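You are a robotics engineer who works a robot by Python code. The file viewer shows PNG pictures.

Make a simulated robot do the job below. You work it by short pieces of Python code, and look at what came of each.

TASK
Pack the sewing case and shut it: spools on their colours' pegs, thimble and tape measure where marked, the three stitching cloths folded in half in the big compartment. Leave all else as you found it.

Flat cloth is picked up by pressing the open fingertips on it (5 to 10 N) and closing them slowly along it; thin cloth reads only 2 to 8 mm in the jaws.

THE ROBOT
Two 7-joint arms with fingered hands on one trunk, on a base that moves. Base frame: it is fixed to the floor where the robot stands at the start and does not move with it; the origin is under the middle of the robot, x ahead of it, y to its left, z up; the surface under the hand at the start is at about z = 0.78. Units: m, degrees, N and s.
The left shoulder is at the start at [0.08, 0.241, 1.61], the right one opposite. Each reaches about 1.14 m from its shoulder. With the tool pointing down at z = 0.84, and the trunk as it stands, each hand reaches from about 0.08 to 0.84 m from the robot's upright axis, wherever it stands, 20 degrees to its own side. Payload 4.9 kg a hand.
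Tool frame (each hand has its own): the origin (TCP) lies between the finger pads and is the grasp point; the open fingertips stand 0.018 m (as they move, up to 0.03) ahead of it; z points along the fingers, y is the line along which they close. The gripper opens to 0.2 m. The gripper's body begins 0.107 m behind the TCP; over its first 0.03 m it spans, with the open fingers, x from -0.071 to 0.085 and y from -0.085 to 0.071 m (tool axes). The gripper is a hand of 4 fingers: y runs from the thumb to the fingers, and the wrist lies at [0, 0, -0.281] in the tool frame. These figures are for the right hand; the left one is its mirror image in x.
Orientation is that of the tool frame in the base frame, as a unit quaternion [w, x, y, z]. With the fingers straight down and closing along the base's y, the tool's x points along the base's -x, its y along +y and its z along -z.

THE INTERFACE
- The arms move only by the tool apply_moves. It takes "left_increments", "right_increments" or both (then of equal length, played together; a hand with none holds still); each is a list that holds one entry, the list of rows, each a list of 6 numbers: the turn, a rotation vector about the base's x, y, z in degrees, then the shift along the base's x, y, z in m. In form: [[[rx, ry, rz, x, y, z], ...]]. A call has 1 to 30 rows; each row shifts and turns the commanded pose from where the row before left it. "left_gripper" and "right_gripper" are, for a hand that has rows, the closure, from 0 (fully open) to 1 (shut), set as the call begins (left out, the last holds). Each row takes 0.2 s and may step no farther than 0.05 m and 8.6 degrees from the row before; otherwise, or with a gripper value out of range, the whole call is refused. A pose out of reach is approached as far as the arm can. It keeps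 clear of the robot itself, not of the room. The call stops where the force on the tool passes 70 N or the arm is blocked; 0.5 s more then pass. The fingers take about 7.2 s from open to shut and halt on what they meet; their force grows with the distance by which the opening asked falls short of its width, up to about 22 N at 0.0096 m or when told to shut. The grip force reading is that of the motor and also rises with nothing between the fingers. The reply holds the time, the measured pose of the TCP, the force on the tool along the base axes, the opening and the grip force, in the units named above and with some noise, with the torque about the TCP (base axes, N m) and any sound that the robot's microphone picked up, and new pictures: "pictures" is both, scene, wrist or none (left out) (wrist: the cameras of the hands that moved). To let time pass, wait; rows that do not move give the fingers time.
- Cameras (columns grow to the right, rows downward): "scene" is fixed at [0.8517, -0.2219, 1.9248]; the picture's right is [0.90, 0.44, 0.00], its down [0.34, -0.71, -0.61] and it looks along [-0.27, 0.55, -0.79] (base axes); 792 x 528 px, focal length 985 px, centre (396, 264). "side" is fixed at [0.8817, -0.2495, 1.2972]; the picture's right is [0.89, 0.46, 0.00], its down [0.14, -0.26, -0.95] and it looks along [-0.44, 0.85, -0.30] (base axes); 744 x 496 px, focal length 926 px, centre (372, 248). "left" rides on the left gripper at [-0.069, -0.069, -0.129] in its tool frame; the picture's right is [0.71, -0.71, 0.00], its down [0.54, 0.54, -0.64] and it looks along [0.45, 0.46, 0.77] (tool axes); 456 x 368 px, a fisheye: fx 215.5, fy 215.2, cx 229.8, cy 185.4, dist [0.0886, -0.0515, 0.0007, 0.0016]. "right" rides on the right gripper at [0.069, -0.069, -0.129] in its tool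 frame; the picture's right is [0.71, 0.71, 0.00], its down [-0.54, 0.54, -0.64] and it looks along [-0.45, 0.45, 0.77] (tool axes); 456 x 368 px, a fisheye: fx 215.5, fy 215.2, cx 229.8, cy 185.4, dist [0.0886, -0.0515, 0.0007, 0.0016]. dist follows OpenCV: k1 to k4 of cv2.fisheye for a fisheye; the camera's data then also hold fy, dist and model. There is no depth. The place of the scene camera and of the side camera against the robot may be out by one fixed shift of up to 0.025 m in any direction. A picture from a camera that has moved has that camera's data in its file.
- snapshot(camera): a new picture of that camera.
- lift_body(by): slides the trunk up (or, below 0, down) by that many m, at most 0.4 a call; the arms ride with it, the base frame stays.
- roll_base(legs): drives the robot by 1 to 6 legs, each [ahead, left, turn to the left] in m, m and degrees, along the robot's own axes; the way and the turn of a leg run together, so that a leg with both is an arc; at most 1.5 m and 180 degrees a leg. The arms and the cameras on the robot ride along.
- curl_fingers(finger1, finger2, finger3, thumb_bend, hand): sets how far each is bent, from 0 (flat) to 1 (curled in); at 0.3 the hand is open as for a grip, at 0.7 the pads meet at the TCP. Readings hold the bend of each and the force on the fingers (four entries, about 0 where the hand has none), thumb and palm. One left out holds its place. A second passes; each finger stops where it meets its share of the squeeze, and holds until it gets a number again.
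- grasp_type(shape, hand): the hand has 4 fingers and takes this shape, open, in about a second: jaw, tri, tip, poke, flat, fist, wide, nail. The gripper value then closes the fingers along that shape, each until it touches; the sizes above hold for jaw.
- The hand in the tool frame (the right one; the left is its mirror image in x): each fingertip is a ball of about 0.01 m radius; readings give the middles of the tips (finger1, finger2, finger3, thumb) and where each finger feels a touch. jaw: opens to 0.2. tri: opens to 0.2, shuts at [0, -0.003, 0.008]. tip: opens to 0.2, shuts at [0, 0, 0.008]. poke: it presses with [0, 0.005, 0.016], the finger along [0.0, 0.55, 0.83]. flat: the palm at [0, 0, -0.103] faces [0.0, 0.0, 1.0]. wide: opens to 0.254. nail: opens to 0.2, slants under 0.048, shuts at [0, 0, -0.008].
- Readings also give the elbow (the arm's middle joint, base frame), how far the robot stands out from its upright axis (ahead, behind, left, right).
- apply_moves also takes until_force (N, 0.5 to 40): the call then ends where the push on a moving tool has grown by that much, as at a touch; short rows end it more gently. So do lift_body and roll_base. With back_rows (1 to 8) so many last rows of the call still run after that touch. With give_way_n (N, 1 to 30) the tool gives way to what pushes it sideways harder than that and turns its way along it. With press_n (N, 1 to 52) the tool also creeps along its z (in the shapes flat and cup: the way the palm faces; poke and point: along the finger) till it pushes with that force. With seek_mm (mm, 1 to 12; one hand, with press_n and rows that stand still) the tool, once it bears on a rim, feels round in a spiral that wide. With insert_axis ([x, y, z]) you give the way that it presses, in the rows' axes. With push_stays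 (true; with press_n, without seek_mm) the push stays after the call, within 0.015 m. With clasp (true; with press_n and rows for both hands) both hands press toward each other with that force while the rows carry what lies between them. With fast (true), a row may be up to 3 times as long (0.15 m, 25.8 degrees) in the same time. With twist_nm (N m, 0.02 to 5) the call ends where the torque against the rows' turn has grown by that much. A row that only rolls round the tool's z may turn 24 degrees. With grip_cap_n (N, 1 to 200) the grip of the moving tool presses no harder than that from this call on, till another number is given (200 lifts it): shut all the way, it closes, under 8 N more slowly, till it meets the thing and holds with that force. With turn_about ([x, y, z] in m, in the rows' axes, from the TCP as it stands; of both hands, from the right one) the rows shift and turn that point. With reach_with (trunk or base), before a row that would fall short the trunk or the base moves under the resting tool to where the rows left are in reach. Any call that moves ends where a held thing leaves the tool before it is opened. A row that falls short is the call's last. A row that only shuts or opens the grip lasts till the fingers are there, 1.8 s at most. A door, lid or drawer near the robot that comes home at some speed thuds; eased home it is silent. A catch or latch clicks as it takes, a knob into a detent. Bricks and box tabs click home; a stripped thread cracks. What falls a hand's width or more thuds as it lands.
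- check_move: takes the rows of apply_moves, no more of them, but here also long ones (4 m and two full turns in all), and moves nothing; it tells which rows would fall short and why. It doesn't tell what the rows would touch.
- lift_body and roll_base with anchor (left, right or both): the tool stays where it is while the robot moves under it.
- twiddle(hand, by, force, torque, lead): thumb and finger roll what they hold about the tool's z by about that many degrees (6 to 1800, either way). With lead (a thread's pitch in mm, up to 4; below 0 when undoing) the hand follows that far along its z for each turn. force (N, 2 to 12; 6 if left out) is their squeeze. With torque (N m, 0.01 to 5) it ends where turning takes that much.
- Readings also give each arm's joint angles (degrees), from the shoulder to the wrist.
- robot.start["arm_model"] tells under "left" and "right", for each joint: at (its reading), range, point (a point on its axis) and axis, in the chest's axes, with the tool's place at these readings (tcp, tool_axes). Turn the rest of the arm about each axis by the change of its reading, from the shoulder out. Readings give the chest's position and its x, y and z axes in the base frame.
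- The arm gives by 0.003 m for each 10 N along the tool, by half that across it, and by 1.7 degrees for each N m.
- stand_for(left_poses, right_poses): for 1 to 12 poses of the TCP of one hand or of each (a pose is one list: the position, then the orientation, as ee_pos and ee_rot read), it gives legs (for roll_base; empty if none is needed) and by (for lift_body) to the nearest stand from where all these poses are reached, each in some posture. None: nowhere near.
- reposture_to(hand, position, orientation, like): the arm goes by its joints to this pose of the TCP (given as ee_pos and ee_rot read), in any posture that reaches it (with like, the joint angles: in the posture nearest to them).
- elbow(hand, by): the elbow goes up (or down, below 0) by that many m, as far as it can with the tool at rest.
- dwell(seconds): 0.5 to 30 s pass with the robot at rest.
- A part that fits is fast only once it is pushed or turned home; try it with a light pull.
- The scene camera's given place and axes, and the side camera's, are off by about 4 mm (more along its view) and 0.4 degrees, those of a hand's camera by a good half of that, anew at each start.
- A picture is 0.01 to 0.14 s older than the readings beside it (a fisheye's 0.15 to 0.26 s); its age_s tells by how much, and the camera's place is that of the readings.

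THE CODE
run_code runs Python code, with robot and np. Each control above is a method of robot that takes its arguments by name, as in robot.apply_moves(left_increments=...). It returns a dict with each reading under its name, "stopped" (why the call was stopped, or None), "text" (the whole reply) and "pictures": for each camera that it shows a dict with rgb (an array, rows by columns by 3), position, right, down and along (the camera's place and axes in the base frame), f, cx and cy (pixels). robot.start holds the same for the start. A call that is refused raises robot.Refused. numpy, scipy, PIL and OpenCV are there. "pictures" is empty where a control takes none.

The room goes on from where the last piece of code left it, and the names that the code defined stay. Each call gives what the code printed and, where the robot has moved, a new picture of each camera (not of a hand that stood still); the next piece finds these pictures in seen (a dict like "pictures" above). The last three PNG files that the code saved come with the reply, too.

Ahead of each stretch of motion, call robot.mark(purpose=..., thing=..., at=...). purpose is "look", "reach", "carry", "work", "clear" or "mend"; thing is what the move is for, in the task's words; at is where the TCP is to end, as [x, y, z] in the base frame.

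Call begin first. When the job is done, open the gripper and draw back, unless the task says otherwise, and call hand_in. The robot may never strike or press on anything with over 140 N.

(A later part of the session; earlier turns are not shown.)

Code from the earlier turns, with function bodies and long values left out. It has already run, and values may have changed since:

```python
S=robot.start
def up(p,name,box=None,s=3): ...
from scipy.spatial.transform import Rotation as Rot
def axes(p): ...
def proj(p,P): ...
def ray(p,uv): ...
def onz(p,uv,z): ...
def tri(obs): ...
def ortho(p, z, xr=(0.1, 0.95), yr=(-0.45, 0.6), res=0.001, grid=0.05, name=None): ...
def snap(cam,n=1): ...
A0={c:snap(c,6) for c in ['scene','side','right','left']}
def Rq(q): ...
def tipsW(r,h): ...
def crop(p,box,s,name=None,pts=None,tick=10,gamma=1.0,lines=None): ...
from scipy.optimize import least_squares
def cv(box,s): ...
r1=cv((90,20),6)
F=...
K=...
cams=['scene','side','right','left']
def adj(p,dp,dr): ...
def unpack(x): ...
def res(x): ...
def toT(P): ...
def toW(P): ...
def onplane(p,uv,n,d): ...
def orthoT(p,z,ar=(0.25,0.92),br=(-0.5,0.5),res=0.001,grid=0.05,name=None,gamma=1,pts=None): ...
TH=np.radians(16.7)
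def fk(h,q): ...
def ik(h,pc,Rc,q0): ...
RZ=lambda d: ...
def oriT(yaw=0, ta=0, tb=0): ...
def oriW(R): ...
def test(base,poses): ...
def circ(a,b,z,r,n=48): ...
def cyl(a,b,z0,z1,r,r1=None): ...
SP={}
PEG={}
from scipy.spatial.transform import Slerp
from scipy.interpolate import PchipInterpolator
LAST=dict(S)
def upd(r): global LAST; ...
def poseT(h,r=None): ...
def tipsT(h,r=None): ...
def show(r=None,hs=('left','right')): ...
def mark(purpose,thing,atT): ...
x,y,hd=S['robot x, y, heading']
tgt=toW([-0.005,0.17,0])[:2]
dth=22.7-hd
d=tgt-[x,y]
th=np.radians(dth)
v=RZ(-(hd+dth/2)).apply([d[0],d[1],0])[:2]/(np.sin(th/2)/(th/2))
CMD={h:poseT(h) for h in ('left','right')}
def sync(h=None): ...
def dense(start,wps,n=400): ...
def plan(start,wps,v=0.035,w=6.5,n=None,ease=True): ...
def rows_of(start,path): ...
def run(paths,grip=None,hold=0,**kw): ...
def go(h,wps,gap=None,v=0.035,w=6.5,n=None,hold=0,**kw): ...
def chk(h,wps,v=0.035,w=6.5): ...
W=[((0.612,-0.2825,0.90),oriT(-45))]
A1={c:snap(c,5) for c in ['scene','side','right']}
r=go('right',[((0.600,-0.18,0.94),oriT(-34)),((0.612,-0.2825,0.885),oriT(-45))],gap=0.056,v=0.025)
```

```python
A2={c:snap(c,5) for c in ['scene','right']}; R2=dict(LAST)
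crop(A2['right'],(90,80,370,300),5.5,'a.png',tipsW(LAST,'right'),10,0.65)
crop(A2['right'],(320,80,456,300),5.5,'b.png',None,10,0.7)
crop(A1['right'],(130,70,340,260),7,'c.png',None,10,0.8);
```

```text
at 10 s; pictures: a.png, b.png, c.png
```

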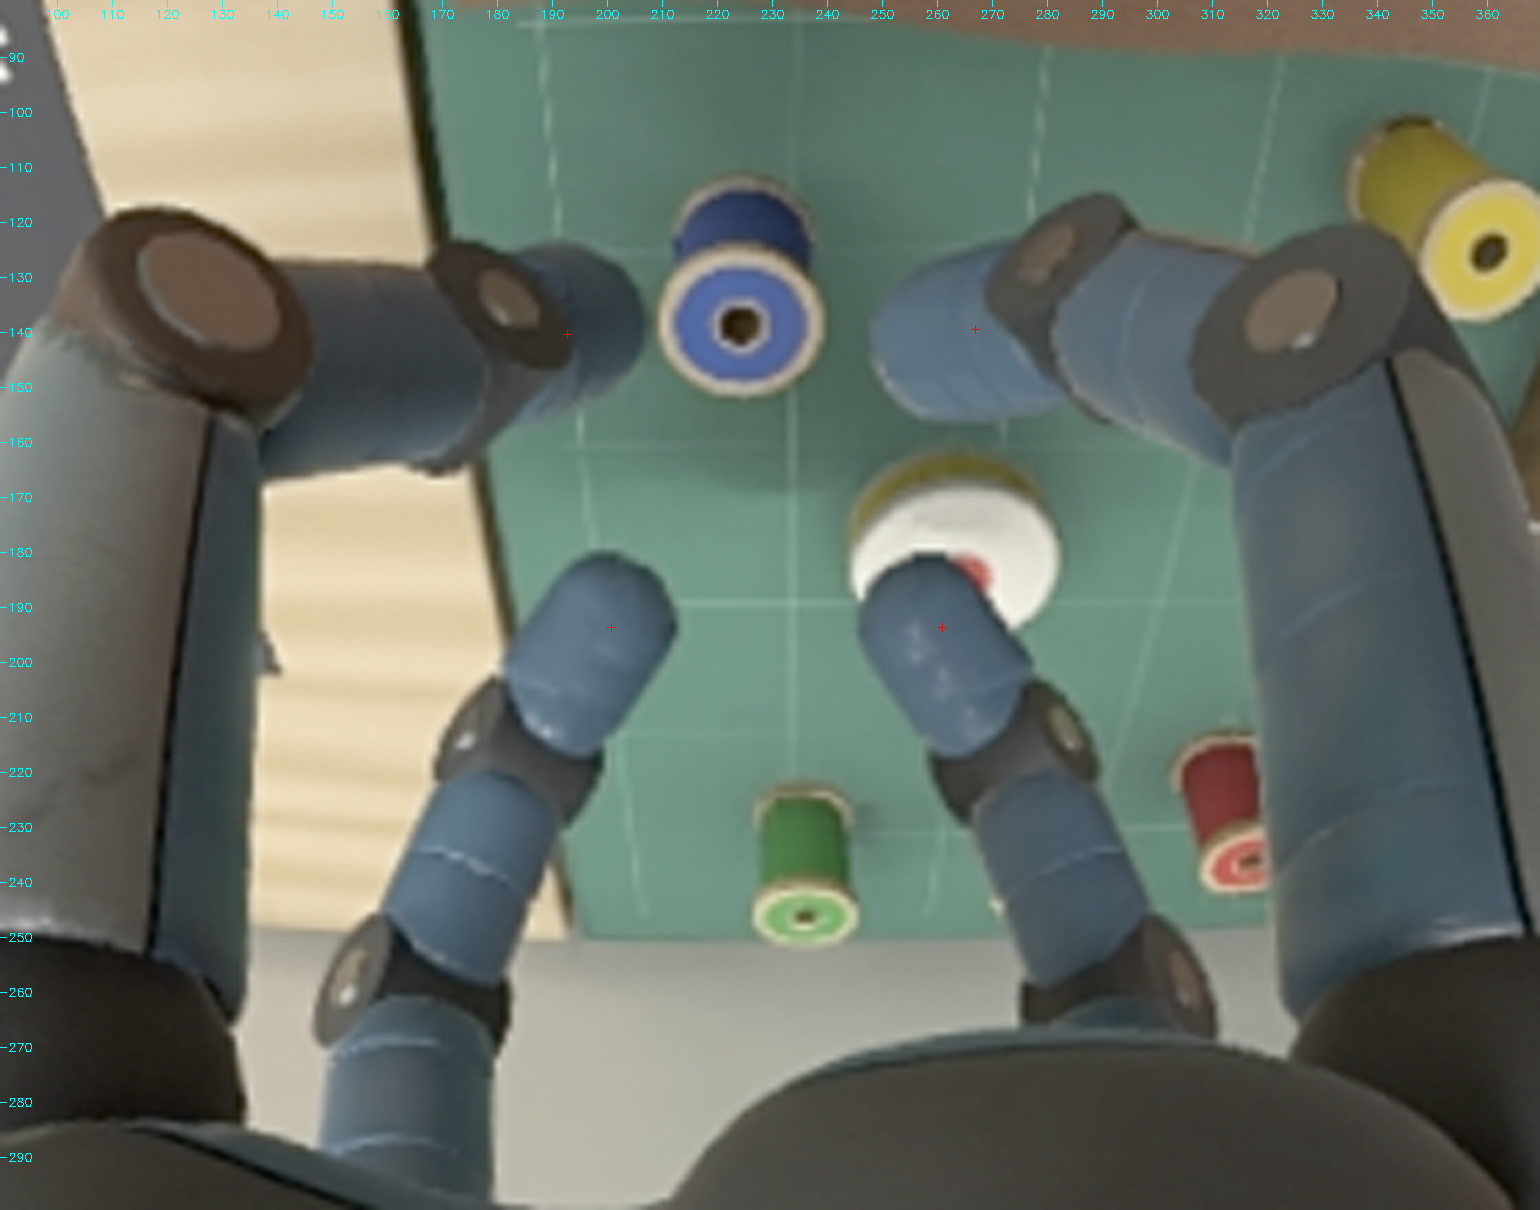

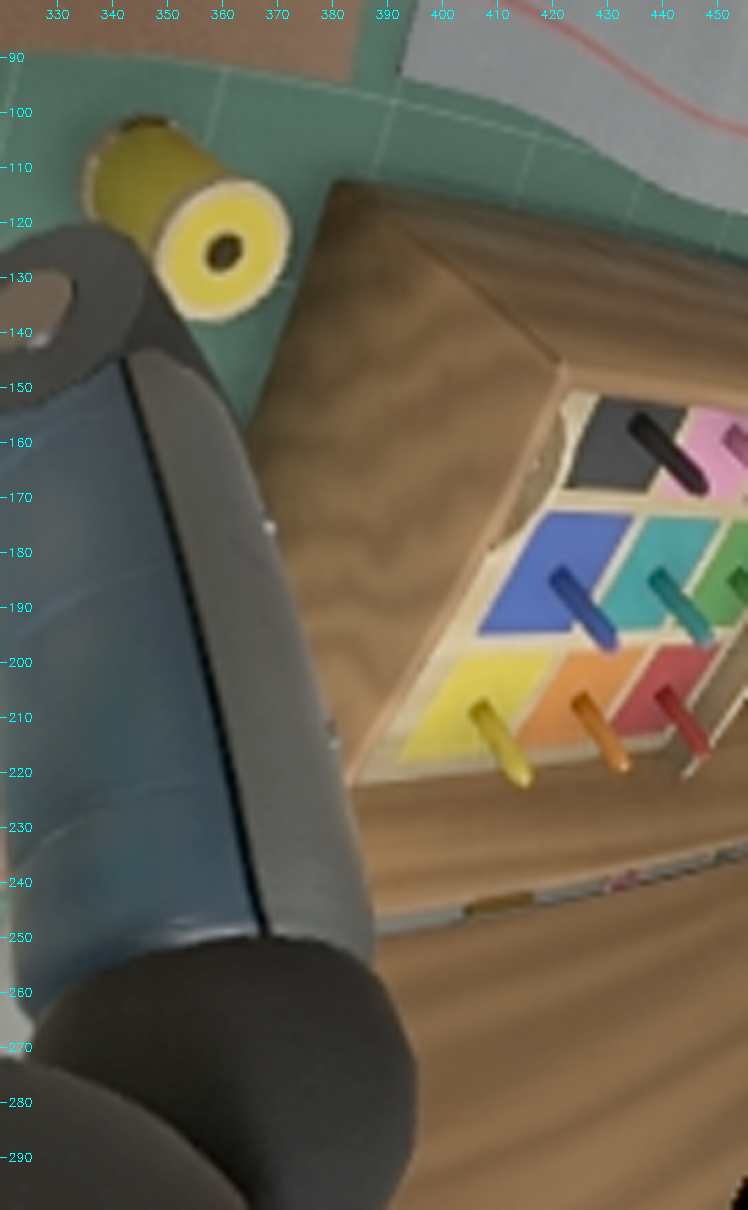

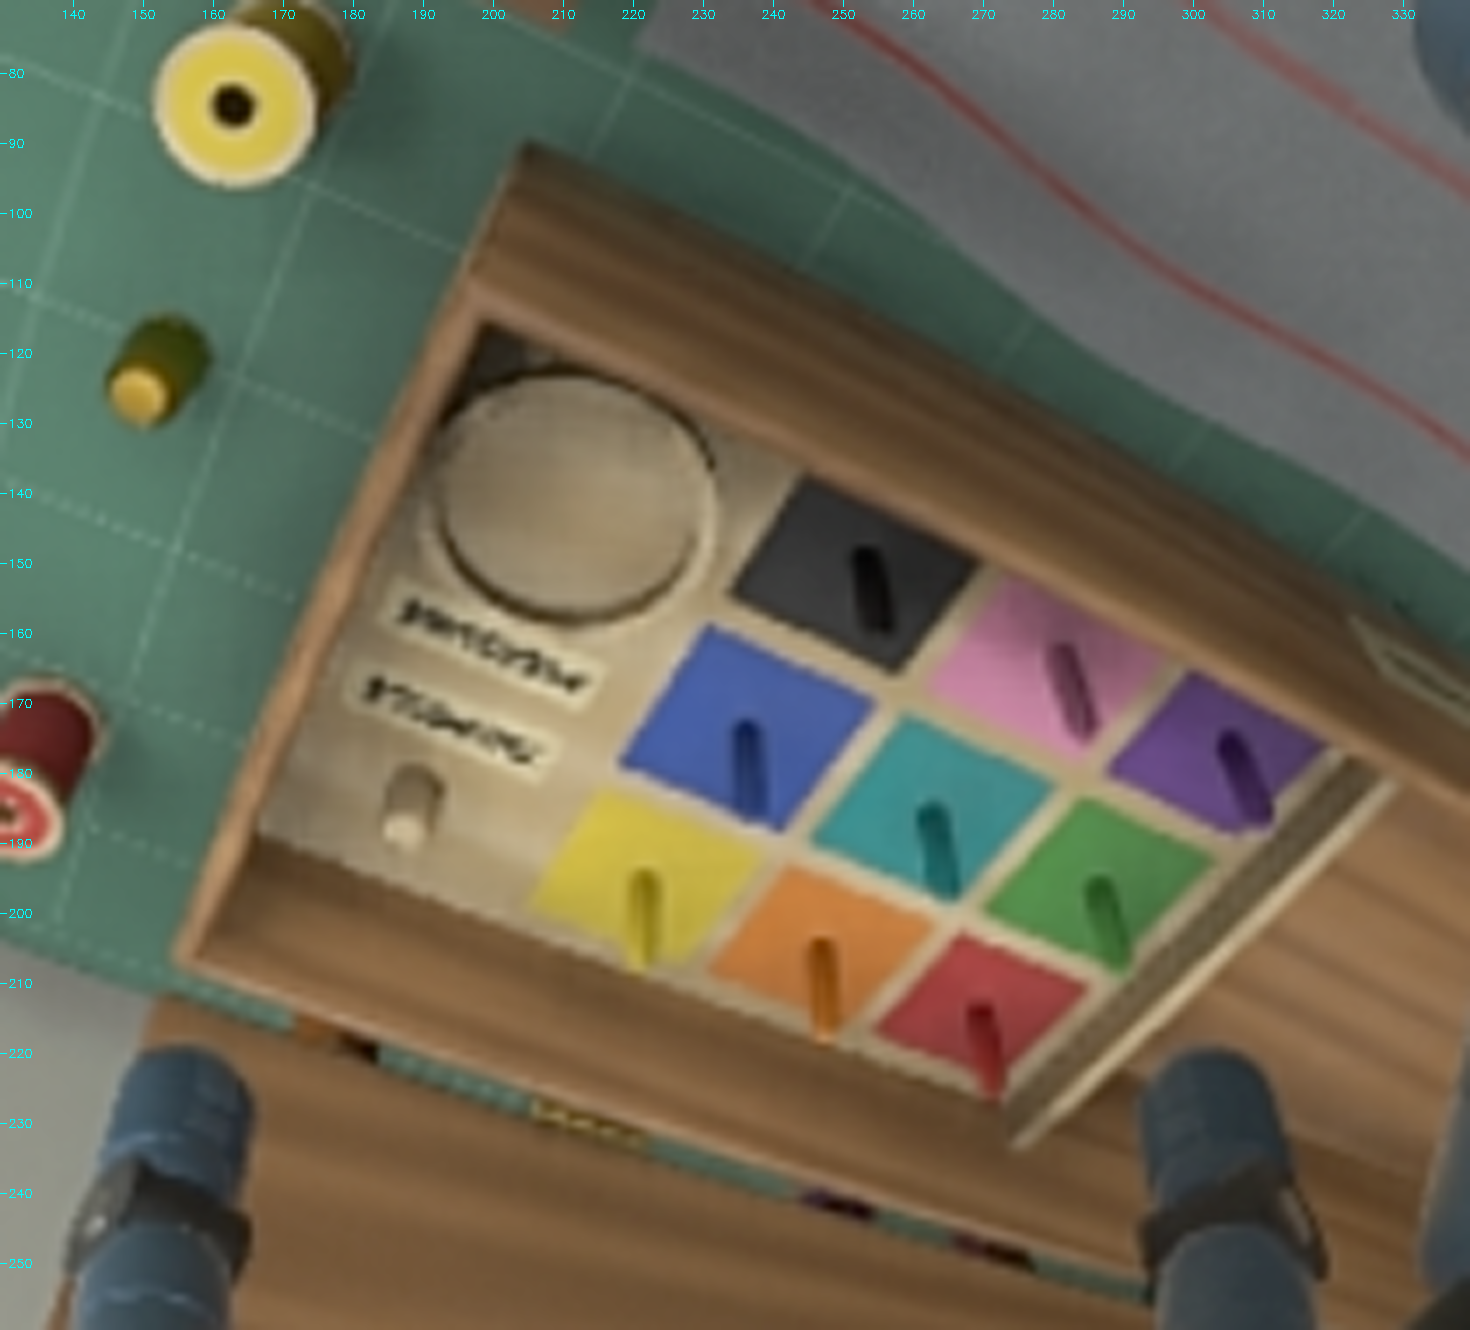

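```python
OBS=[]
for n in F:
    for c,uv in F[n]:
        if n=='floor01' and c=='left': continue
        OBS.append((c,A0[c],n,uv))
def add(c,p,f,**pts):
    for n,xy in pts.items(): OBS.append((c,p,n,f(*xy)))
add('right',A0['right'],r1,blue=(106,192),yellow=(557,297),red=(365,788),thimble=(481,488),case00=(706,388),case10=(489,869),case00b=(735,330))
add('right',A1['right'],cv((130,70),7),k00=(806,472),k10=(726,596),k11=(897,677),b00=(711,623),b10=(616,763),b11=(779,833),b01=(878,705),r00=(961,931),r10=(871,1037),r01=(1090,986),g10=(982,906),g11=(1120,977),g01=(1216,856),p00=(1192,668),p11=(1235,836),yellow=(233,105),thimble=(139,395),case00=(466,272),case10=(170,963),case00b=(524,142),red=(5,815))
add('right',A2['right'],cv((90,80),5.5),blue=(741,324),red=(1250,861),yellow=(1489,253))
add('right',A2['right'],cv((320,80),5.5),k00=(602,396),k10=(564,489),b00=(544,511),b10=(476,635),b01=(633,514),case00=(562,365),case10=(346,782),case00b=(334,181))
def adjc(p,m):
    q=dict(p); A=axes(p); q['position']=p['position']+A.T@m[:3]; R=Rot.from_rotvec(A.T@m[3:]).apply(A); q['right'],q['down'],q['along']=R; return q
GR={'k':(0,0),'b':(1,0),'r':(2,2),'g':(1,2),'p':(0,2),'y':(2,0),'o':(2,1),'t':(1,1),'i':(0,1)}
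def isgrid(n): return len(n)==3 and n[0] in GR and n[1] in '01' and n[2] in '01'
def gridpt(g,i,j,da=0,db=0,dz=0):
    u=(i-1)*g[3]+da; v=(j-1)*g[3]+db
    return toW([g[0]+u-g[5]*v,g[1]+v+g[5]*u,g[2]+dz])
KN=[(c,A0[c],uv,P,1.5) for c,uv,P in K]
def BA():
    global CAL,PT,G
    nm=sorted({o[2] for o in OBS if not isgrid(o[2])})
    def un(x):
        cal={c:x[3+6*i:9+6*i].copy() for i,c in enumerate(cams)}
        for c in cams[:2]: cal[c][:3]+=axes(A0[c])@x[:3]
        return cal,x[27:33],dict(zip(nm,x[33:].reshape(-1,3)))
    def pt(n,g,pts):
        if isgrid(n): return gridpt(g,*GR[n[0]],(int(n[1])-.5)*g[4],(int(n[2])-.5)*g[4])
        return pts[n]
    def f(x):
        cal,g,pts=un(x); o=list(x[:3]/0.02); cache={}
        for i,c in enumerate(cams): o+=list(x[3+6*i:6+6*i]/(0.003 if i<2 else 0.0015))+list(x[6+6*i:9+6*i]/np.radians(0.3 if i<2 else 0.17))
        for c,p,n,uv in OBS:
            if id(p) not in cache: cache[id(p)]=adjc(p,cal[c])
            o+=list((proj(cache[id(p)],pt(n,g,pts))-uv)/0.4)
        for c,p,uv,P,s in KN: o+=list((proj(adjc(p,cal[c]),P)-uv)/s)
        return np.array(o)
    x0=np.concatenate([np.zeros(27),[0.67,0.059,0.822,0.05,0.043,0]]+[tri([(o[1],o[3]) for o in OBS if o[2]==n])[0] for n in nm])
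    s=least_squares(f,x0,loss='soft_l1',x_scale=0.01,max_nfev=25)
    CAL,G,PT=un(s.x); print('cost',s.cost,'grid',G); print({c:np.round(np.r_[CAL[c][:3]*1000,np.degrees(CAL[c][3:])],2) for c in cams})
    for c,p,n,uv in OBS:
        e=proj(adjc(p,CAL[c]),pt(n,G,PT))-uv
        if np.abs(e).max()>0.9: print('  out',c,n,e)
    for n in nm: print(n,toT(PT[n]))
BA()
cal=lambda c,p: adjc(p,CAL[c])
# finger joints
p=cal('right',A2['right']); Rw=Rq(R2['right_ee_rot']); t0=np.array(R2['right_ee_pos']); f=cv((90,80),5.5)
def infinger(uv,n,off):
    nw=Rw.apply(n); return Rw.inv().apply(onplane(p,uv,nw,nw@t0+off)-t0)
print('f1 pip',infinger(f(1290,310),[0,-1,0],0.0125),'dip',infinger(f(1045,255),[0,-1,0],0.0115))
print('th pip',infinger(f(210,290),[1,0,0],0.0145),'dip',infinger(f(510,297),[1,0,0],0.0115))
print('f2 pip',infinger(f(1187,977),[1,0,0],0.0125),'dip',infinger(f(1065,725),[1,0,0],0.0115))
print('f3 pip',infinger(f(348,978),[0,-1,0],0.0125),'dip',infinger(f(465,725),[0,-1,0],0.0115))
print('green',toT(onz(p,f(805,916),0.823)))
print('pegtips',[toT(onplane(p,cv((320,80),5.5)(*uv),toW([0,1,0]),G[1]+(j-1)*G[3])) for uv,j in [((703,492),0),((614,648),0),((526,786),0),((629,771),1),((708,755),2)]])
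```

```text
cost 11925.118830300948 grid [0.7474 0.1099 0.7838 0.0608 0.0517 0.0355]
{'scene': array([ -62.7 ,  150.01, -509.83,    7.04,    3.22,   -8.51]), 'side': array([-269.55,  119.07, -457.51,   -2.13,    2.46,    7.94]), 'right': array([ 2.36, 26.66, 11.82, -3.49, -0.04, -1.79]), 'left': array([ 4.64, -8.81,  0.3 ,  0.63, -0.26,  0.2 ])}
  out right k00 [ 0.1443 -1.2658]
  out scene k00 [ 13.6122 -27.5001]
  out right k10 [-1.137  -0.0602]
  out scene k10 [  7.1274 -25.6213]
  out scene k11 [  6.9757 -17.1227]
  out scene b00 [  6.1049 -25.1094]
  out scene b10 [ -0.4933 -23.2087]
  out scene b11 [ -0.3789 -14.5344]
  out scene b01 [  6.4441 -16.6442]
  out right r00 [0.7486 1.023 ]
  out scene r00 [-0.9542 -5.0238]
  out right r10 [1.3811 0.766 ]
  out scene r10 [-7.5015 -3.3376]
  out right r11 [1.9177 0.2917]
  out scene r11 [-7.5762  4.3232]
  out right r01 [1.8807 1.1734]
  out scene r01 [-0.8592  2.208 ]
  out right g10 [1.5324 1.5639]
  out scene g10 [ 0.3039 -5.6633]
  out right g11 [1.5662 1.1994]
  out scene g11 [0.0985 1.9984]
  out right g01 [2.6534 1.6218]
  out scene g01 [6.691  0.1021]
  out right p11 [2.7004 1.3889]
  out scene p11 [ 7.2619 -0.3042]
  out right p00 [ 3.7094 -0.191 ]
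  out scene p00 [13.7062 -9.8128]
  out scene cream11 [-33.4433  90.6258]
  out left cream11 [14.1199  0.7646]
  out right cream00 [  8.339  -16.6879]
  out scene cream00 [32.5305 -0.1964]
  out right gray01 [  6.6716 -17.9135]
  out scene gray01 [31.5533 -0.2246]
  out right tab01 [ -6.4809 -30.5593]
  out side tab01 [176.8641 -94.0749]
  out scene case01 [-11.6932  73.7939]
  out left case01 [-7.5589  0.5388]
  out scene case11 [-145.5893  172.3479]
  out side case11 [ 4.2564 -0.0572]
  out left case11 [ 97.0664 -17.5258]
  out scene floor01 [-11.1581 -11.113 ]
  out scene lidfar [-126.9259  171.0119]
  out side lidfar [-3.1288 -0.2308]
  out left lidfar [106.0649 -18.9554]
  out scene lidnear [-298.7794  264.3453]
  out side lidnear [11.5527 -0.1412]
  out scene tab11 [-202.308   247.5178]
  out side tab11 [-10.5371   3.5366]
  out scene teal [-220.6292  246.7812]
  out side teal [ 0.5978 -1.2288]
  out scene knob [-231.3815  262.9773]
  out side knob [ 0.8209 -2.857 ]
  out right yellow [-0.2093 -2.7849]
  out right case00 [ 1.0812 -3.2073]
  out right case10 [ 1.7731 -1.0032]
  out right case00b [ 0.35 -1.99]
  out right k00 [ 1.1945 -6.002 ]
  out right k10 [-2.0464 -1.0832]
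  out right k11 [-1.5733 -1.5877]
  out right b00 [-2.2534 -1.2929]
  out right b10 [-0.9321 -2.1821]
  out right b11 [-0.8429 -2.8759]
  out right b01 [-1.4314 -2.2316]
  out right r00 [-0.5425 -2.864 ]
  out right r10 [-0.4229 -4.564 ]
  out right r01 [-0.0775 -3.3084]
  out right g10 [-1.1452 -1.8444]
  out right g11 [-1.8769 -4.3849]
  out right g01 [-0.4933 -1.6531]
  out right p00 [ 3.0093 -4.9972]
  out right p11 [-0.4049 -1.5387]
  out right thimble [0.4137 2.4268]
  out right case10 [-0.6142  9.9033]
  out right red [ 1.4421 -0.0879]
  out right yellow [0.0648 4.0799]
  out right k00 [-6.7681 -7.0766]
  out right k10 [-12.7777   1.0137]
  out right b00 [-11.3991   1.052 ]
  out right b10 [-11.6316  -0.3501]
  out right b01 [-9.2006  1.2911]
  out right case00 [-0.0764  4.9423]
  out right case10 [10.2169 45.1014]
  out right case00b [-0.176   4.7722]
blue [ 0.6883 -0.2906  0.7761]
case00 [ 0.6328 -0.0711  0.8592]
case00b [ 0.643  -0.0682  0.7607]
case01 [0.5961 0.4212 0.8733]
case10 [ 0.7677 -0.0655  0.9272]
case11 [0.6184 0.3524 0.61  ]
cream00 [0.3215 0.1791 0.8064]
cream11 [0.5379 0.4358 0.6788]
floor01 [ 0.7102 -0.522   1.888 ]
gray01 [0.3237 0.1662 0.8022]
knob [ 0.6764 -0.237   0.9549]
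lidfar [0.6971 0.4172 0.8598]
lidnear [ 0.6368 -0.5458  1.0093]
red [ 0.8602 -0.1195  0.8121]
tab01 [0.2706 0.4532 0.6964]
tab11 [0.7264 0.0914 0.6198]
teal [ 0.6777 -0.1176  0.7041]
thimble [ 0.7221 -0.1208  0.8064]
yellow [ 0.6466 -0.1254  0.804 ]
f1 pip [ 0.0501 -0.0125 -0.0896] dip [ 0.0389 -0.0115 -0.0692]
th pip [ 0.0145 -0.0484 -0.0908] dip [ 0.0115 -0.0329 -0.0693]
f2 pip [ 0.0125  0.0452 -0.0881] dip [ 0.0115  0.0318 -0.066 ]
f3 pip [-0.0287 -0.0125 -0.0964] dip [-0.0212 -0.0115 -0.0743]
green [ 0.8759 -0.2676  0.823 ]
pegtips [array([0.6706, 0.0491, 0.8332]), array([0.7278, 0.0491, 0.8377]), array([0.7857, 0.0491, 0.8437]), array([0.7849, 0.1099, 0.8416]), array([0.7854, 0.1707, 0.8374])]
at 10 s; pictures: none, as the robot has not moved
```

```python
OBS=[o for o in OBS if o[2]!='floor01']
BA()
p=cal('right',A2['right'])
print('f1 pip',infinger(f(1290,310),[0,-1,0],0.0125),'dip',infinger(f(1045,255),[0,-1,0],0.0115))
print('th pip',infinger(f(210,290),[1,0,0],0.0145),'dip',infinger(f(510,297),[1,0,0],0.0115))
print('f2 pip',infinger(f(1187,977),[1,0,0],0.0125),'dip',infinger(f(1065,725),[1,0,0],0.0115))
print('f3 pip',infinger(f(348,978),[0,-1,0],0.0125),'dip',infinger(f(465,725),[0,-1,0],0.0115))
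print('green',toT(onz(p,f(805,916),0.823)))
print('pegtips',[toT(onplane(p,cv((320,80),5.5)(*uv),toW([0,1,0]),G[1]+(j-1)*G[3])) for uv,j in [((703,492),0),((614,648),0),((526,786),0),((629,771),1),((708,755),2)]])
```

```text
cost 242.49773427621005 grid [0.6717 0.062  0.8194 0.0503 0.043  0.0057]
{'scene': array([ -2.57,  15.87, -11.08,   0.03,  -0.24,  -0.48]), 'side': array([ -2.18,   5.82, -13.53,   0.04,  -0.07,   0.22]), 'right': array([ 4.07, -0.46, -1.11, -0.23,  0.12, -0.26]), 'left': array([-1.55,  0.73, -2.18,  0.17,  0.07, -0.3 ])}
  out scene p00 [ 0.9987 -0.1466]
  out left cream11 [ 0.1926 -1.152 ]
  out scene case11 [0.1901 2.4156]
  out scene lidnear [-0.1285  1.3098]
  out right case10 [ 1.8169 -4.8955]
  out right k00 [ 3.1101 -4.9925]
  out right r10 [ 0.085  -1.0087]
  out right g11 [-1.3498 -1.4882]
  out right p00 [ 3.4241 -3.6982]
  out right k00 [ 4.0909 -8.8769]
  out right k10 [-1.2264  0.0776]
  out right case10 [-2.3246 31.1731]
blue [ 0.6162 -0.2853  0.8143]
case00 [ 0.5857 -0.0882  0.8636]
case00b [ 0.5873 -0.0869  0.7778]
case01 [0.5845 0.4273 0.8796]
case10 [ 0.7252 -0.0874  0.8934]
case11 [0.7557 0.4301 0.8741]
cream00 [0.3144 0.1843 0.7919]
cream11 [0.5628 0.424  0.802 ]
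gray01 [0.3182 0.1723 0.7937]
knob [0.8183 0.177  1.025 ]
lidfar [0.7941 0.4338 1.0573]
lidnear [ 0.7976 -0.0885  1.0523]
red [ 0.7847 -0.1386  0.8159]
tab01 [0.3056 0.4346 0.7902]
tab11 [0.8754 0.4492 0.7829]
teal [0.8327 0.2851 0.822 ]
thimble [ 0.6621 -0.1382  0.8075]
yellow [ 0.5932 -0.139   0.8158]
f1 pip [ 0.074  -0.0125 -0.0521] dip [ 0.0576 -0.0115 -0.0171]
th pip [ 0.0145 -0.0714 -0.0478] dip [ 0.0115 -0.0463 -0.0113]
f2 pip [ 0.0125  0.0782 -0.0442] dip [ 0.0115  0.0593 -0.0061]
f3 pip [-0.058  -0.0125 -0.0532] dip [-0.0435 -0.0115 -0.0169]
green [ 0.7966 -0.2694  0.823 ]
pegtips [array([0.6217, 0.0118, 0.8478]), array([0.6726, 0.0118, 0.8483]), array([0.7246, 0.0118, 0.8502]), array([0.7227, 0.062 , 0.851 ]), array([0.7223, 0.1123, 0.8495])]
at 10 s; pictures: none, as the robot has not moved
```

```python
OBS=[o for o in OBS if not (o[0]=='right' and o[2] in('k00','p00')) and not (o[2]=='case10' and o[1] is A2['right']) and not (o[2]=='g11' and o[1] is A1['right'])]
BA()
p=cal('right',A2['right'])
print('f1 pip',infinger(f(1290,310),[0,-1,0],0.0125),'dip',infinger(f(1045,255),[0,-1,0],0.0115))
print('th pip',infinger(f(210,290),[1,0,0],0.0145),'dip',infinger(f(510,297),[1,0,0],0.0115))
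print('f2 pip',infinger(f(1187,977),[1,0,0],0.0125),'dip',infinger(f(1065,725),[1,0,0],0.0115))
print('f3 pip',infinger(f(348,978),[0,-1,0],0.0125),'dip',infinger(f(465,725),[0,-1,0],0.0115))
print('green',toT(onz(p,f(805,916),0.823)))
print('pegtips',[toT(onplane(p,cv((320,80),5.5)(*uv),toW([0,1,0]),G[1]+(j-1)*G[3])) for uv,j in [((703,492),0),((614,648),0),((526,786),0),((629,771),1),((708,755),2)]])
print(A2['right']['position'],t0+Rw.apply([0.069,-0.069,-0.129]),Rw.inv().apply(A2['right']['position']-t0), Rw.inv().apply(axes(A2['right'])))
```

```text
cost 55.70978026057735 grid [0.6699 0.0589 0.8201 0.0502 0.043  0.001 ]
{'scene': array([ -1.28,  11.55, -13.22,  -0.25,  -0.35,  -0.21]), 'side': array([ -2.72,   3.79, -11.06,  -0.22,  -0.05,   0.28]), 'right': array([ 2.57, -1.41, -2.01, -0.09,  0.06, -0.16]), 'left': array([-1.17, -0.1 ,  0.54, -0.15, -0.08,  0.02])}
  out scene p00 [ 1.1085 -0.1524]
  out left cream11 [ 0.9221 -0.0591]
  out scene case11 [0.2563 0.9926]
  out right r10 [ 0.033  -0.9251]
  out right k10 [-1.2011 -0.0674]
blue [ 0.6137 -0.2869  0.8157]
case00 [ 0.5842 -0.0905  0.8642]
case00b [ 0.5856 -0.0893  0.7789]
case01 [0.5829 0.4319 0.8706]
case10 [ 0.7571 -0.0892  0.8648]
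case11 [0.7549 0.4317 0.8706]
cream00 [0.3091 0.1875 0.784 ]
cream11 [0.5598 0.4327 0.7858]
gray01 [0.3127 0.1754 0.7855]
knob [0.8175 0.1749 1.0245]
lidfar [0.7937 0.4333 1.0544]
lidnear [ 0.7965 -0.0892  1.053 ]
red [ 0.7824 -0.1411  0.8162]
tab01 [0.3023 0.4405 0.7844]
tab11 [0.8742 0.4434 0.7832]
teal [0.8316 0.2804 0.8228]
thimble [ 0.6604 -0.1406  0.8081]
yellow [ 0.5915 -0.1412  0.8167]
f1 pip [ 0.0739 -0.0125 -0.0491] dip [ 0.057  -0.0115 -0.0127]
th pip [ 0.0145 -0.0736 -0.0477] dip [ 0.0115 -0.0485 -0.0111]
f2 pip [ 0.0125  0.0754 -0.0443] dip [ 0.0115  0.0567 -0.0061]
f3 pip [-0.0637 -0.0125 -0.0497] dip [-0.0485 -0.0115 -0.0118]
green [ 0.7939 -0.2714  0.823 ]
pegtips [array([0.62  , 0.0087, 0.8485]), array([0.6708, 0.0087, 0.8489]), array([0.7226, 0.0087, 0.8505]), array([0.7209, 0.0589, 0.8513]), array([0.7206, 0.1092, 0.8498])]
[ 0.5727 -0.1247  1.0134] [ 0.5737 -0.1249  1.0137] [ 0.0699 -0.0693 -0.1287] [[ 0.7056  0.7087  0.0013]
 [-0.5417  0.5405 -0.6437]
 [-0.4569  0.4535  0.7653]]
at 10 s; pictures: none, as the robot has not moved
```

```python
LEV={'table':['cream00','cream11','gray01','tab01','tab11','case00b'],'rim':['case00','case01','case10','case11'],'top':['blue','yellow','red','teal']}
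def adjc(p,m):
    q=dict(p); A=axes(p); q['position']=p['position']+A.T@m[:3]; R=Rot.from_rotvec(A.T@m[3:6]).apply(A); q['right'],q['down'],q['along']=R
    if len(m)>6:
        q['f']=p['f']*(1+m[6]); q['cx']=p['cx']+m[7]*200; q['cy']=p['cy']+m[8]*200
        if 'fy' in p: q['fy']=p['fy']*(1+m[6])
    return q
def BA(sf=0.003,sb=0.003,verbose=True):
    global CAL,PT,G,BOFF
    nm=sorted({o[2] for o in OBS if not isgrid(o[2])})
    old={id(v) for v in A0.values()}
    def un(x):
        cal={c:x[3+9*i:12+9*i].copy() for i,c in enumerate(cams)}
        for c in cams[:2]: cal[c][:3]+=axes(A0[c])@x[:3]
        return cal,x[39:45],x[45:48],dict(zip(nm,x[48:].reshape(-1,3)))
    def pt(n,g,pts):
        if isgrid(n): return gridpt(g,*GR[n[0]],(int(n[1])-.5)*g[4],(int(n[2])-.5)*g[4])
        return pts[n]
    groups={}
    for c,p,n,uv in OBS: groups.setdefault(id(p),(c,p,[],[])); groups[id(p)][2].append(n); groups[id(p)][3].append(uv)
    def errs(x):
        cal,g,bo,pts=un(x); E=[]
        for k,(c,p,ns,uvs) in groups.items():
            q=adjc(p,cal[c])
            if k in old and c in('left','right'): q['position']=q['position']+bo
            E.append(proj(q,np.array([pt(n,g,pts) for n in ns]))-np.array(uvs))
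        return E
    def f(x):
        cal,g,bo,pts=un(x); o=list(x[:3]/0.02)+list(bo/sb)
        for i,c in enumerate(cams): o+=list(x[3+9*i:6+9*i]/(0.003 if i<2 else 0.0015))+list(x[6+9*i:9+9*i]/np.radians(0.3 if i<2 else 0.17))+list(x[9+9*i:12+9*i]/[sf,0.0025,0.0025])
        for e in errs(x): o+=list(e.ravel()/0.4)
        for c,p,uv,P,s in KN: o+=list((proj(adjc(p,cal[c]),P+(bo if id(p) in old else 0))-uv)/s)
        for k,l in LEV.items():
            z=np.array([pts[n][2] for n in l if n in pts]); o+=list((z-z.mean())/0.0007)
        return np.array(o)
    x0=np.concatenate([np.zeros(39),[0.67,0.059,0.822,0.05,0.043,0],np.zeros(3)]+[tri([(o[1],o[3]) for o in OBS if o[2]==n])[0] for n in nm])
    s=least_squares(f,x0,loss='soft_l1',x_scale=0.01,max_nfev=25)
    CAL,G,BOFF,PT=un(s.x); print('cost',s.cost,'grid',G,'boff',BOFF); 
    for c in cams: print(' ',c,np.round(np.r_[CAL[c][:3]*1000,np.degrees(CAL[c][3:6]),CAL[c][6]*100,CAL[c][7:]*200],2))
    for (c,p,ns,uvs),e in zip(groups.values(),errs(s.x)):
        for n,ee in zip(ns,e):
            if np.abs(ee).max()>0.9: print('  out',c,n,ee)
    print({k:round(np.mean([PT[n][2] for n in l if n in PT]),4) for k,l in LEV.items()})
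    if verbose:
        for n in nm: print(n,toT(PT[n]))
BA(1e-5,1e-5,False);BA(0.01,1e-5,False);BA(1e-5,0.005,False);BA(0.005,0.003)
```

```text
cost 62.990649430324225 grid [0.6704 0.058  0.825  0.0501 0.0429 0.0006] boff [ 0. -0. -0.]
  scene [ -3.1   13.01 -12.98  -0.12  -0.26  -0.23  -0.    -0.01   0.  ]
  side [ -3.56   5.42 -10.96  -0.05   0.01   0.22   0.     0.06  -0.01]
  right [ 2.39  1.66 -6.16 -0.07 -0.02 -0.12  0.    0.18 -0.18]
  left [-1.11  1.    0.73 -0.12 -0.05 -0.18  0.    0.17 -0.33]
  out scene p00 [ 0.9785 -0.2168]
  out right tab01 [-0.9248 -0.563 ]
  out right r10 [ 0.0701 -1.0581]
  out right k10 [-1.2446  0.0424]
{'table': np.float64(0.7854), 'rim': np.float64(0.8702), 'top': np.float64(0.822)}
cost 71.15047483938818 grid [0.6712 0.0589 0.8246 0.0501 0.043  0.0018] boff [ 0. -0. -0.]
  scene [-4.48 13.44 -6.8  -0.09 -0.17 -0.35 -0.49 -0.02  0.01]
  side [ -4.04   6.75 -10.79   0.08   0.06   0.13  -0.09   0.05   0.01]
  right [ 2.55  2.46 -6.68 -0.05 -0.   -0.17  0.29  0.13 -0.16]
  left [-1.57  1.37  0.35 -0.02 -0.03 -0.24 -0.13  0.13 -0.2 ]
  out scene p00 [ 0.9452 -0.2601]
  out scene teal [-0.2269 -1.2599]
  out left case11 [-0.7546  0.9146]
  out right r10 [ 0.0739 -1.0869]
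  out right k10 [-1.2471  0.0127]
{'table': np.float64(0.7873), 'rim': np.float64(0.8713), 'top': np.float64(0.8212)}
cost 85.08438717036151 grid [0.6719 0.0595 0.8245 0.0501 0.0429 0.0025] boff [ 0.0007  0.0002 -0.0009]
  scene [ -4.    13.89 -10.47  -0.07  -0.17  -0.39  -0.    -0.02   0.04]
  side [ -3.11   7.8  -10.85   0.12   0.02   0.14   0.     0.06   0.04]
  right [ 2.48  3.17 -4.92 -0.04  0.03 -0.19  0.    0.02 -0.15]
  left [-1.78  1.59 -0.44  0.04  0.   -0.26 -0.    0.06 -0.11]
  out scene teal [-0.1816 -1.5366]
  out right tab01 [-0.9913 -0.3775]
  out left case11 [-0.7693  0.9022]
  out right r10 [-0.0144 -1.1061]
  out right k10 [-1.1595  0.0097]
{'table': np.float64(0.7882), 'rim': np.float64(0.8715), 'top': np.float64(0.8202)}
cost 111.38237262445722 grid [0.6723 0.0603 0.8238 0.0502 0.043  0.0028] boff [ 0.0006  0.0002 -0.0005]
  scene [-4.27 13.24 -6.9  -0.07 -0.14 -0.46 -0.44 -0.01  0.04]
  side [ -3.25   7.86 -11.47   0.18   0.05   0.16  -0.07   0.05   0.07]
  right [ 2.72  3.18 -4.47 -0.06  0.05 -0.22  0.07 -0.06 -0.17]
  left [-2.23  1.87 -0.66  0.07 -0.01 -0.21 -0.2   0.06 -0.08]
  out scene p00 [ 0.9454 -0.3177]
  out scene case11 [0.2424 1.1743]
  out scene teal [-0.2476 -2.1538]
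  out left cream11 [ 0.4688 -1.1299]
  out left case11 [-0.6348  1.3135]
  out side lidnear [0.9319 0.0261]
  out right r10 [-0.028  -1.0627]
  out right k10 [-1.1144 -0.0143]
  out right case00b [0.9224 0.285 ]
{'table': np.float64(0.7897), 'rim': np.float64(0.8724), 'top': np.float64(0.8192)}
blue [ 0.6167 -0.2867  0.8189]
case00 [ 0.5863 -0.0898  0.8688]
case00b [ 0.5873 -0.0886  0.7846]
case01 [0.5849 0.4312 0.8753]
case10 [ 0.7563 -0.088   0.8725]
case11 [0.7565 0.434  0.8731]
cream00 [0.3137 0.1865 0.7898]
cream11 [0.5632 0.4272 0.7981]
gray01 [0.317  0.1749 0.7901]
knob [0.8186 0.1793 1.0239]
lidfar [0.7947 0.4346 1.0577]
lidnear [ 0.7978 -0.085   1.0499]
red [ 0.7864 -0.1399  0.8192]
tab01 [0.3064 0.4374 0.7899]
tab11 [0.8762 0.4475 0.7854]
teal [0.8337 0.2908 0.8193]
thimble [ 0.6646 -0.1399  0.8089]
yellow [ 0.5942 -0.1402  0.8195]
at 10 s; pictures: none, as the robot has not moved
```

```python
EXTRA=[]
def BA(sf=0.002,sb=0.001,verbose=True):
    global CAL,PT,G,BOFF
    nm=sorted({o[2] for o in OBS if not isgrid(o[2])})
    old={id(v) for v in A0.values()}
    def un(x):
        cal={c:x[3+9*i:12+9*i].copy() for i,c in enumerate(cams)}
        for c in cams[:2]: cal[c][:3]+=axes(A0[c])@x[:3]
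        return cal,x[39:45],x[45:48],dict(zip(nm,x[48:].reshape(-1,3)))
    def pt(n,g,pts):
        if isgrid(n): return gridpt(g,*GR[n[0]],(int(n[1])-.5)*g[4],(int(n[2])-.5)*g[4])
        return pts[n]
    groups={}
    for c,p,n,uv in OBS: groups.setdefault(id(p),(c,p,[],[])); groups[id(p)][2].append(n); groups[id(p)][3].append(uv)
    def errs(x):
        cal,g,bo,pts=un(x); E=[]
        for k,(c,p,ns,uvs) in groups.items():
            q=adjc(p,cal[c])
            if k in old and c in('left','right'): q['position']=q['position']+bo
            E.append(proj(q,np.array([pt(n,g,pts) for n in ns]))-np.array(uvs))
        return E
    def f(x):
        cal,g,bo,pts=un(x); o=list(x[:3]/0.02)+list(bo/sb)
        for i,c in enumerate(cams): o+=list(x[3+9*i:6+9*i]/(np.array([3,3,8])*1e-3 if i<2 else np.array([2,2,5])*1e-3))+list(x[6+9*i:9+9*i]/np.radians(0.3 if i<2 else 0.17))+list(x[9+9*i:12+9*i]/[sf,0.0025,0.0025])
        for e in errs(x): o+=list(e.ravel()/0.4)
        for c,p,uv,P,s in KN: o+=list((proj(adjc(p,cal[c]),P+(bo if id(p) in old else 0))-uv)/s)
        for k,l in LEV.items():
            z=np.array([pts[n][2] for n in l if n in pts]); o+=list((z-z.mean())/0.0007)
        return np.array(o)
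    x0=np.concatenate([np.zeros(39),[0.67,0.059,0.822,0.05,0.043,0],np.zeros(3)]+[PT[n] if n in PT else tri([(cal(o[0],o[1]),o[3]) for o in OBS if o[2]==n])[0] for n in nm])
    x=x0.copy()
    for it in range(5):
        r0=f(x); J=np.stack([(f(x+np.eye(len(x))[i]*1e-6)-r0)/1e-6 for i in range(len(x))],1)
        w=np.ones(len(r0)) if it<2 else 1/(1+(r0/2)**2)**0.25
        x=x-np.linalg.lstsq(J*w[:,None],r0*w,rcond=None)[0]
    CAL,G,BOFF,PT=un(x); print('cost',(f(x)**2).sum()/2,'grid',G,'boff',BOFF); 
    for c in cams: print(' ',c,np.round(np.r_[CAL[c][:3]*1000,np.degrees(CAL[c][3:6]),CAL[c][6]*100,CAL[c][7:]*200],2))
    for (c,p,ns,uvs),e in zip(groups.values(),errs(x)):
        for n,ee in zip(ns,e):
            if np.abs(ee).max()>0.9: print('  out',c,n,ee)
    print({k:round(float(np.mean([PT[n][2] for n in l if n in PT])),4) for k,l in LEV.items()})
    if verbose:
        for n in nm: print(n,toT(PT[n]))
BA(0.01,0.004,False);BA()
p=cal('right',A2['right'])
print('f1 pip',infinger(f(1290,310),[0,-1,0],0.0125),'dip',infinger(f(1045,255),[0,-1,0],0.0115))
print('th pip',infinger(f(210,290),[1,0,0],0.0145),'dip',infinger(f(510,297),[1,0,0],0.0115))
print('f2 pip',infinger(f(1187,977),[1,0,0],0.0125),'dip',infinger(f(1065,725),[1,0,0],0.0115))
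print('f3 pip',infinger(f(348,978),[0,-1,0],0.0125),'dip',infinger(f(465,725),[0,-1,0],0.0115))
print('green',toT(onz(p,f(805,916),0.823)))
print('pegtips',[toT(onplane(p,cv((320,80),5.5)(*uv),toW([0,1,0]),G[1]+(j-1)*G[3])) for uv,j in [((703,492),0),((614,648),0),((526,786),0),((629,771),1),((708,755),2)]])
```

```text
cost 70.51906171717312 grid [ 0.6692  0.058   0.8236  0.0501  0.043  -0.0002] boff [-0.0001 -0.0006  0.0004]
  scene [ -3.11  14.63 -13.96  -0.07  -0.29  -0.14   0.07  -0.03   0.02]
  side [ -4.21   4.28 -10.14  -0.2    0.03   0.32   0.05   0.05  -0.02]
  right [ 2.1  -0.34 -7.11 -0.12  0.05 -0.08  0.57 -0.11 -0.07]
  left [-1.38  1.27  1.64 -0.16 -0.08 -0.07  0.33  0.22 -0.33]
  out scene p00 [ 0.9592 -0.1534]
  out right r10 [-0.0083 -0.9433]
  out right k10 [-1.2546 -0.0816]
{'table': 0.7826, 'rim': 0.8684, 'top': 0.8207}
cost 71.43951118066965 grid [ 0.6695  0.0579  0.8232  0.0501  0.043  -0.0004] boff [ 0.0001 -0.0003 -0.0001]
  scene [ -2.12  14.76 -13.27  -0.08  -0.32  -0.12  -0.    -0.02   0.02]
  side [-3.56  4.69 -9.85 -0.2   0.01  0.35 -0.01  0.05 -0.02]
  right [ 2.21 -0.45 -5.1  -0.11  0.02 -0.08  0.11 -0.02 -0.12]
  left [-1.26  1.32  3.01 -0.19 -0.07 -0.06  0.03  0.21 -0.37]
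  out scene p00 [ 0.9894 -0.1419]
  out right r10 [-0.0011 -0.96  ]
  out right k10 [-1.2387 -0.0447]
{'table': 0.782, 'rim': 0.8676, 'top': 0.8201}
blue [ 0.6122 -0.2872  0.8199]
case00 [ 0.5834 -0.0914  0.8675]
case00b [ 0.585  -0.09    0.7821]
case01 [0.5822 0.436  0.8676]
case10 [ 0.7566 -0.0902  0.8676]
case11 [0.7548 0.436  0.8678]
cream00 [0.3075 0.1904 0.7818]
cream11 [0.559  0.4376 0.7821]
gray01 [0.3107 0.1788 0.7821]
knob [0.8172 0.1754 1.0234]
lidfar [0.7939 0.4372 1.0525]
lidnear [ 0.7958 -0.0896  1.0525]
red [ 0.7809 -0.1421  0.8199]
tab01 [0.3007 0.4449 0.7821]
tab11 [0.8743 0.4452 0.7817]
teal [0.8314 0.2828 0.8204]
thimble [ 0.6602 -0.1416  0.8101]
yellow [ 0.5906 -0.142   0.82  ]
f1 pip [ 0.0744 -0.0125 -0.0506] dip [ 0.0571 -0.0115 -0.0136]
th pip [ 0.0145 -0.0747 -0.0498] dip [ 0.0115 -0.0494 -0.0131]
f2 pip [ 0.0125  0.075  -0.0469] dip [ 0.0115  0.0563 -0.0085]
f3 pip [-0.0661 -0.0125 -0.0509] dip [-0.0505 -0.0115 -0.0124]
green [ 0.7975 -0.272   0.823 ]
pegtips [array([0.6195, 0.0077, 0.8517]), array([0.6702, 0.0077, 0.8521]), array([0.722 , 0.0077, 0.8537]), array([0.7204, 0.0579, 0.8545]), array([0.7203, 0.108 , 0.853 ])]
at 10 s; pictures: none, as the robot has not moved
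```

```python
ZT=0.782; H=0.038; ZTOP=0.820; ZTRAY=0.823; ZPEG=0.853; ZRIM=0.8676
for i,row in enumerate([['black','pink','purple'],['blue','teal','green'],['yellow','orange','red']]):
    for j,nm in enumerate(row): PEG[nm]=toT(gridpt(G,i,j))[:2]
for nm in ['blue','yellow','red','teal','thimble']: SP[nm]=toT(PT[nm])[:2]
SP['green']=toT(onz(p,f(805,916),ZTOP))[:2]
def go(h,wps,gap=None,v=0.035,w=6.5,n=None,hold=0,**kw):
    sync(h)
    r=run({h:plan(CMD[h],wps,v,w,n)},{h:gap},hold,**kw); show(r,(h,)); print('   err',np.round((poseT(h)[0]-np.array(wps[-1][0]))*1000,1)); return r
def grip(h,gap,**kw):
    sync(h); r=run({h:[CMD[h]]},{h:gap},0,**kw); show(r,(h,)); print('   tips',r[h+'_fingertips']); return r
def tcp_for(pt,R): return np.array(pt,float)-R.apply([0,0,0.008])   # pt = middle of the fingertips
R=oriT(-45)
r=go('right',[(tcp_for([*SP['blue'],ZTOP-0.0095],R),R)],gap=0.046,v=0.02)
B0=snap('right',3)
r=grip('right',0.0,grip_cap_n=8)
B1=snap('right',3); RB1=dict(LAST)
print(r['text'])
crop(cal('right',B1),(150,90,310,230),7,'a.png',None,10,0.65,cyl(*SP['blue'],ZT,ZTOP,0.0152));
crop(cal('right',B0),(150,90,310,230),7,'b.png',None,10,0.65,cyl(*SP['blue'],ZT,ZTOP,0.0152));
```

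```text
t 11.2 stopped None base [-0.0447, 0.1651, 22.6] chest z 1.4897 
  right [ 0.6124 -0.287   0.8191] zax [ 0.003  0.001 -1.   ] F [0.3 0.2 0.7] gap 0.0456 gf 0.1 ff [0.0, 0.0, 0.0, 0.0, 0.0, 0.0] q [ -24.   44.   94.   88.  -43.  -85. -107.] elb [0.39 0.06 1.16]
   err [0.2 0.3 0.6]
t 12.8 stopped None base [-0.0447, 0.1651, 22.6] chest z 1.4897 
  right [ 0.6125 -0.2869  0.8192] zax [ 0.003  0.001 -1.   ] F [-0.5 -0.6  1.2] gap 0.0231 gf 5.7 ff [4.4, 6.6, 5.5, 0.0, 6.9, 0.0] q [ -24.   44.   94.   88.  -43.  -85. -107.] elb [0.39 0.06 1.16]
   tips [[0.0215, -0.0002, 0.0083], [-0.0008, 0.0226, 0.0086], [-0.0221, 0.0004, 0.0083], [-0.0002, -0.0213, 0.0081]]
time_s: 12.8
left_ee_pos: [0.0875, 0.7356, 1.0296]
left_ee_rot: [-0.001, -0.194, 0.981, -0.001]
left_contact_force: [-0.8, 1.4, 0.2]
left_mean force: [-0.83, 1.45, 0.23]
left_torque: [-0.18, -0.24, 0.03]
left_finger_gap: 0.1999
left_gripper_force: 0.1
left_shape: jaw
left_bend: [0.3, 0.3, 0.3, 0.3]
left_finger forces: [0.0, 0.1, 0.0, 0.0, 0.0, 0.0]
left_fingertips: [[-0.1102, -0.0003, 0.0082], [0.0004, 0.11, 0.0069], [0.1099, 0.0009, 0.0069], [-0.0003, -0.1109, 0.0083]]
left_joint angles: [-62.9, -56.0, 74.0, 137.0, 55.5, -104.6, 110.2]
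left_elbow: [-0.318, 0.684, 1.23]
right_ee_pos: [0.6691, -0.0988, 0.8192]
right_ee_rot: [0.001, 0.244, 0.97, 0.001]
right_contact_force: [-0.3, -0.7, 1.2]
right_mean force: [0.06, 0.03, 1.09]
right_torque: [0.11, -0.19, 0.02]
right_finger_gap: 0.0231
right_gripper_force: 5.7
right_shape: jaw
right_bend: [0.65, 0.65, 0.65, 0.66]
right_finger forces: [4.4, 6.6, 5.5, 0.0, 6.9, 0.0]
right_fingertips: [[0.0215, -0.0002, 0.0083], [-0.0008, 0.0226, 0.0086], [-0.0221, 0.0004, 0.0083], [-0.0002, -0.0213, 0.0081]]
right_touch: [[0.0158, 0.0014, 0.0077], [0.0008, 0.0157, 0.0096], [-0.0156, -0.001, 0.0087], [-0.0005, -0.0143, 0.0087]]
right_joint angles: [-24.4, 43.6, 94.4, 87.9, -43.2, -85.4, -106.7]
right_elbow: [0.356, 0.167, 1.164]
right joints allow a turn about the tool's z of: [300.0, -90.0]
trunk travel left (down, up): [-0.508, 0.332]
robot x, y, heading: [-0.0447, 0.1651, 22.6]
stands out: [0.64, 0.3, 0.67, 0.59]
chest position: [-0.0462, 0.1673, 1.4897]
chest axes: [[0.9244, 0.3813, -0.0027], [-0.3813, 0.9244, -0.0012], [0.0021, 0.0021, 1.0]]
at 13 s; pictures: scene, right, side, a.png, b.png
```

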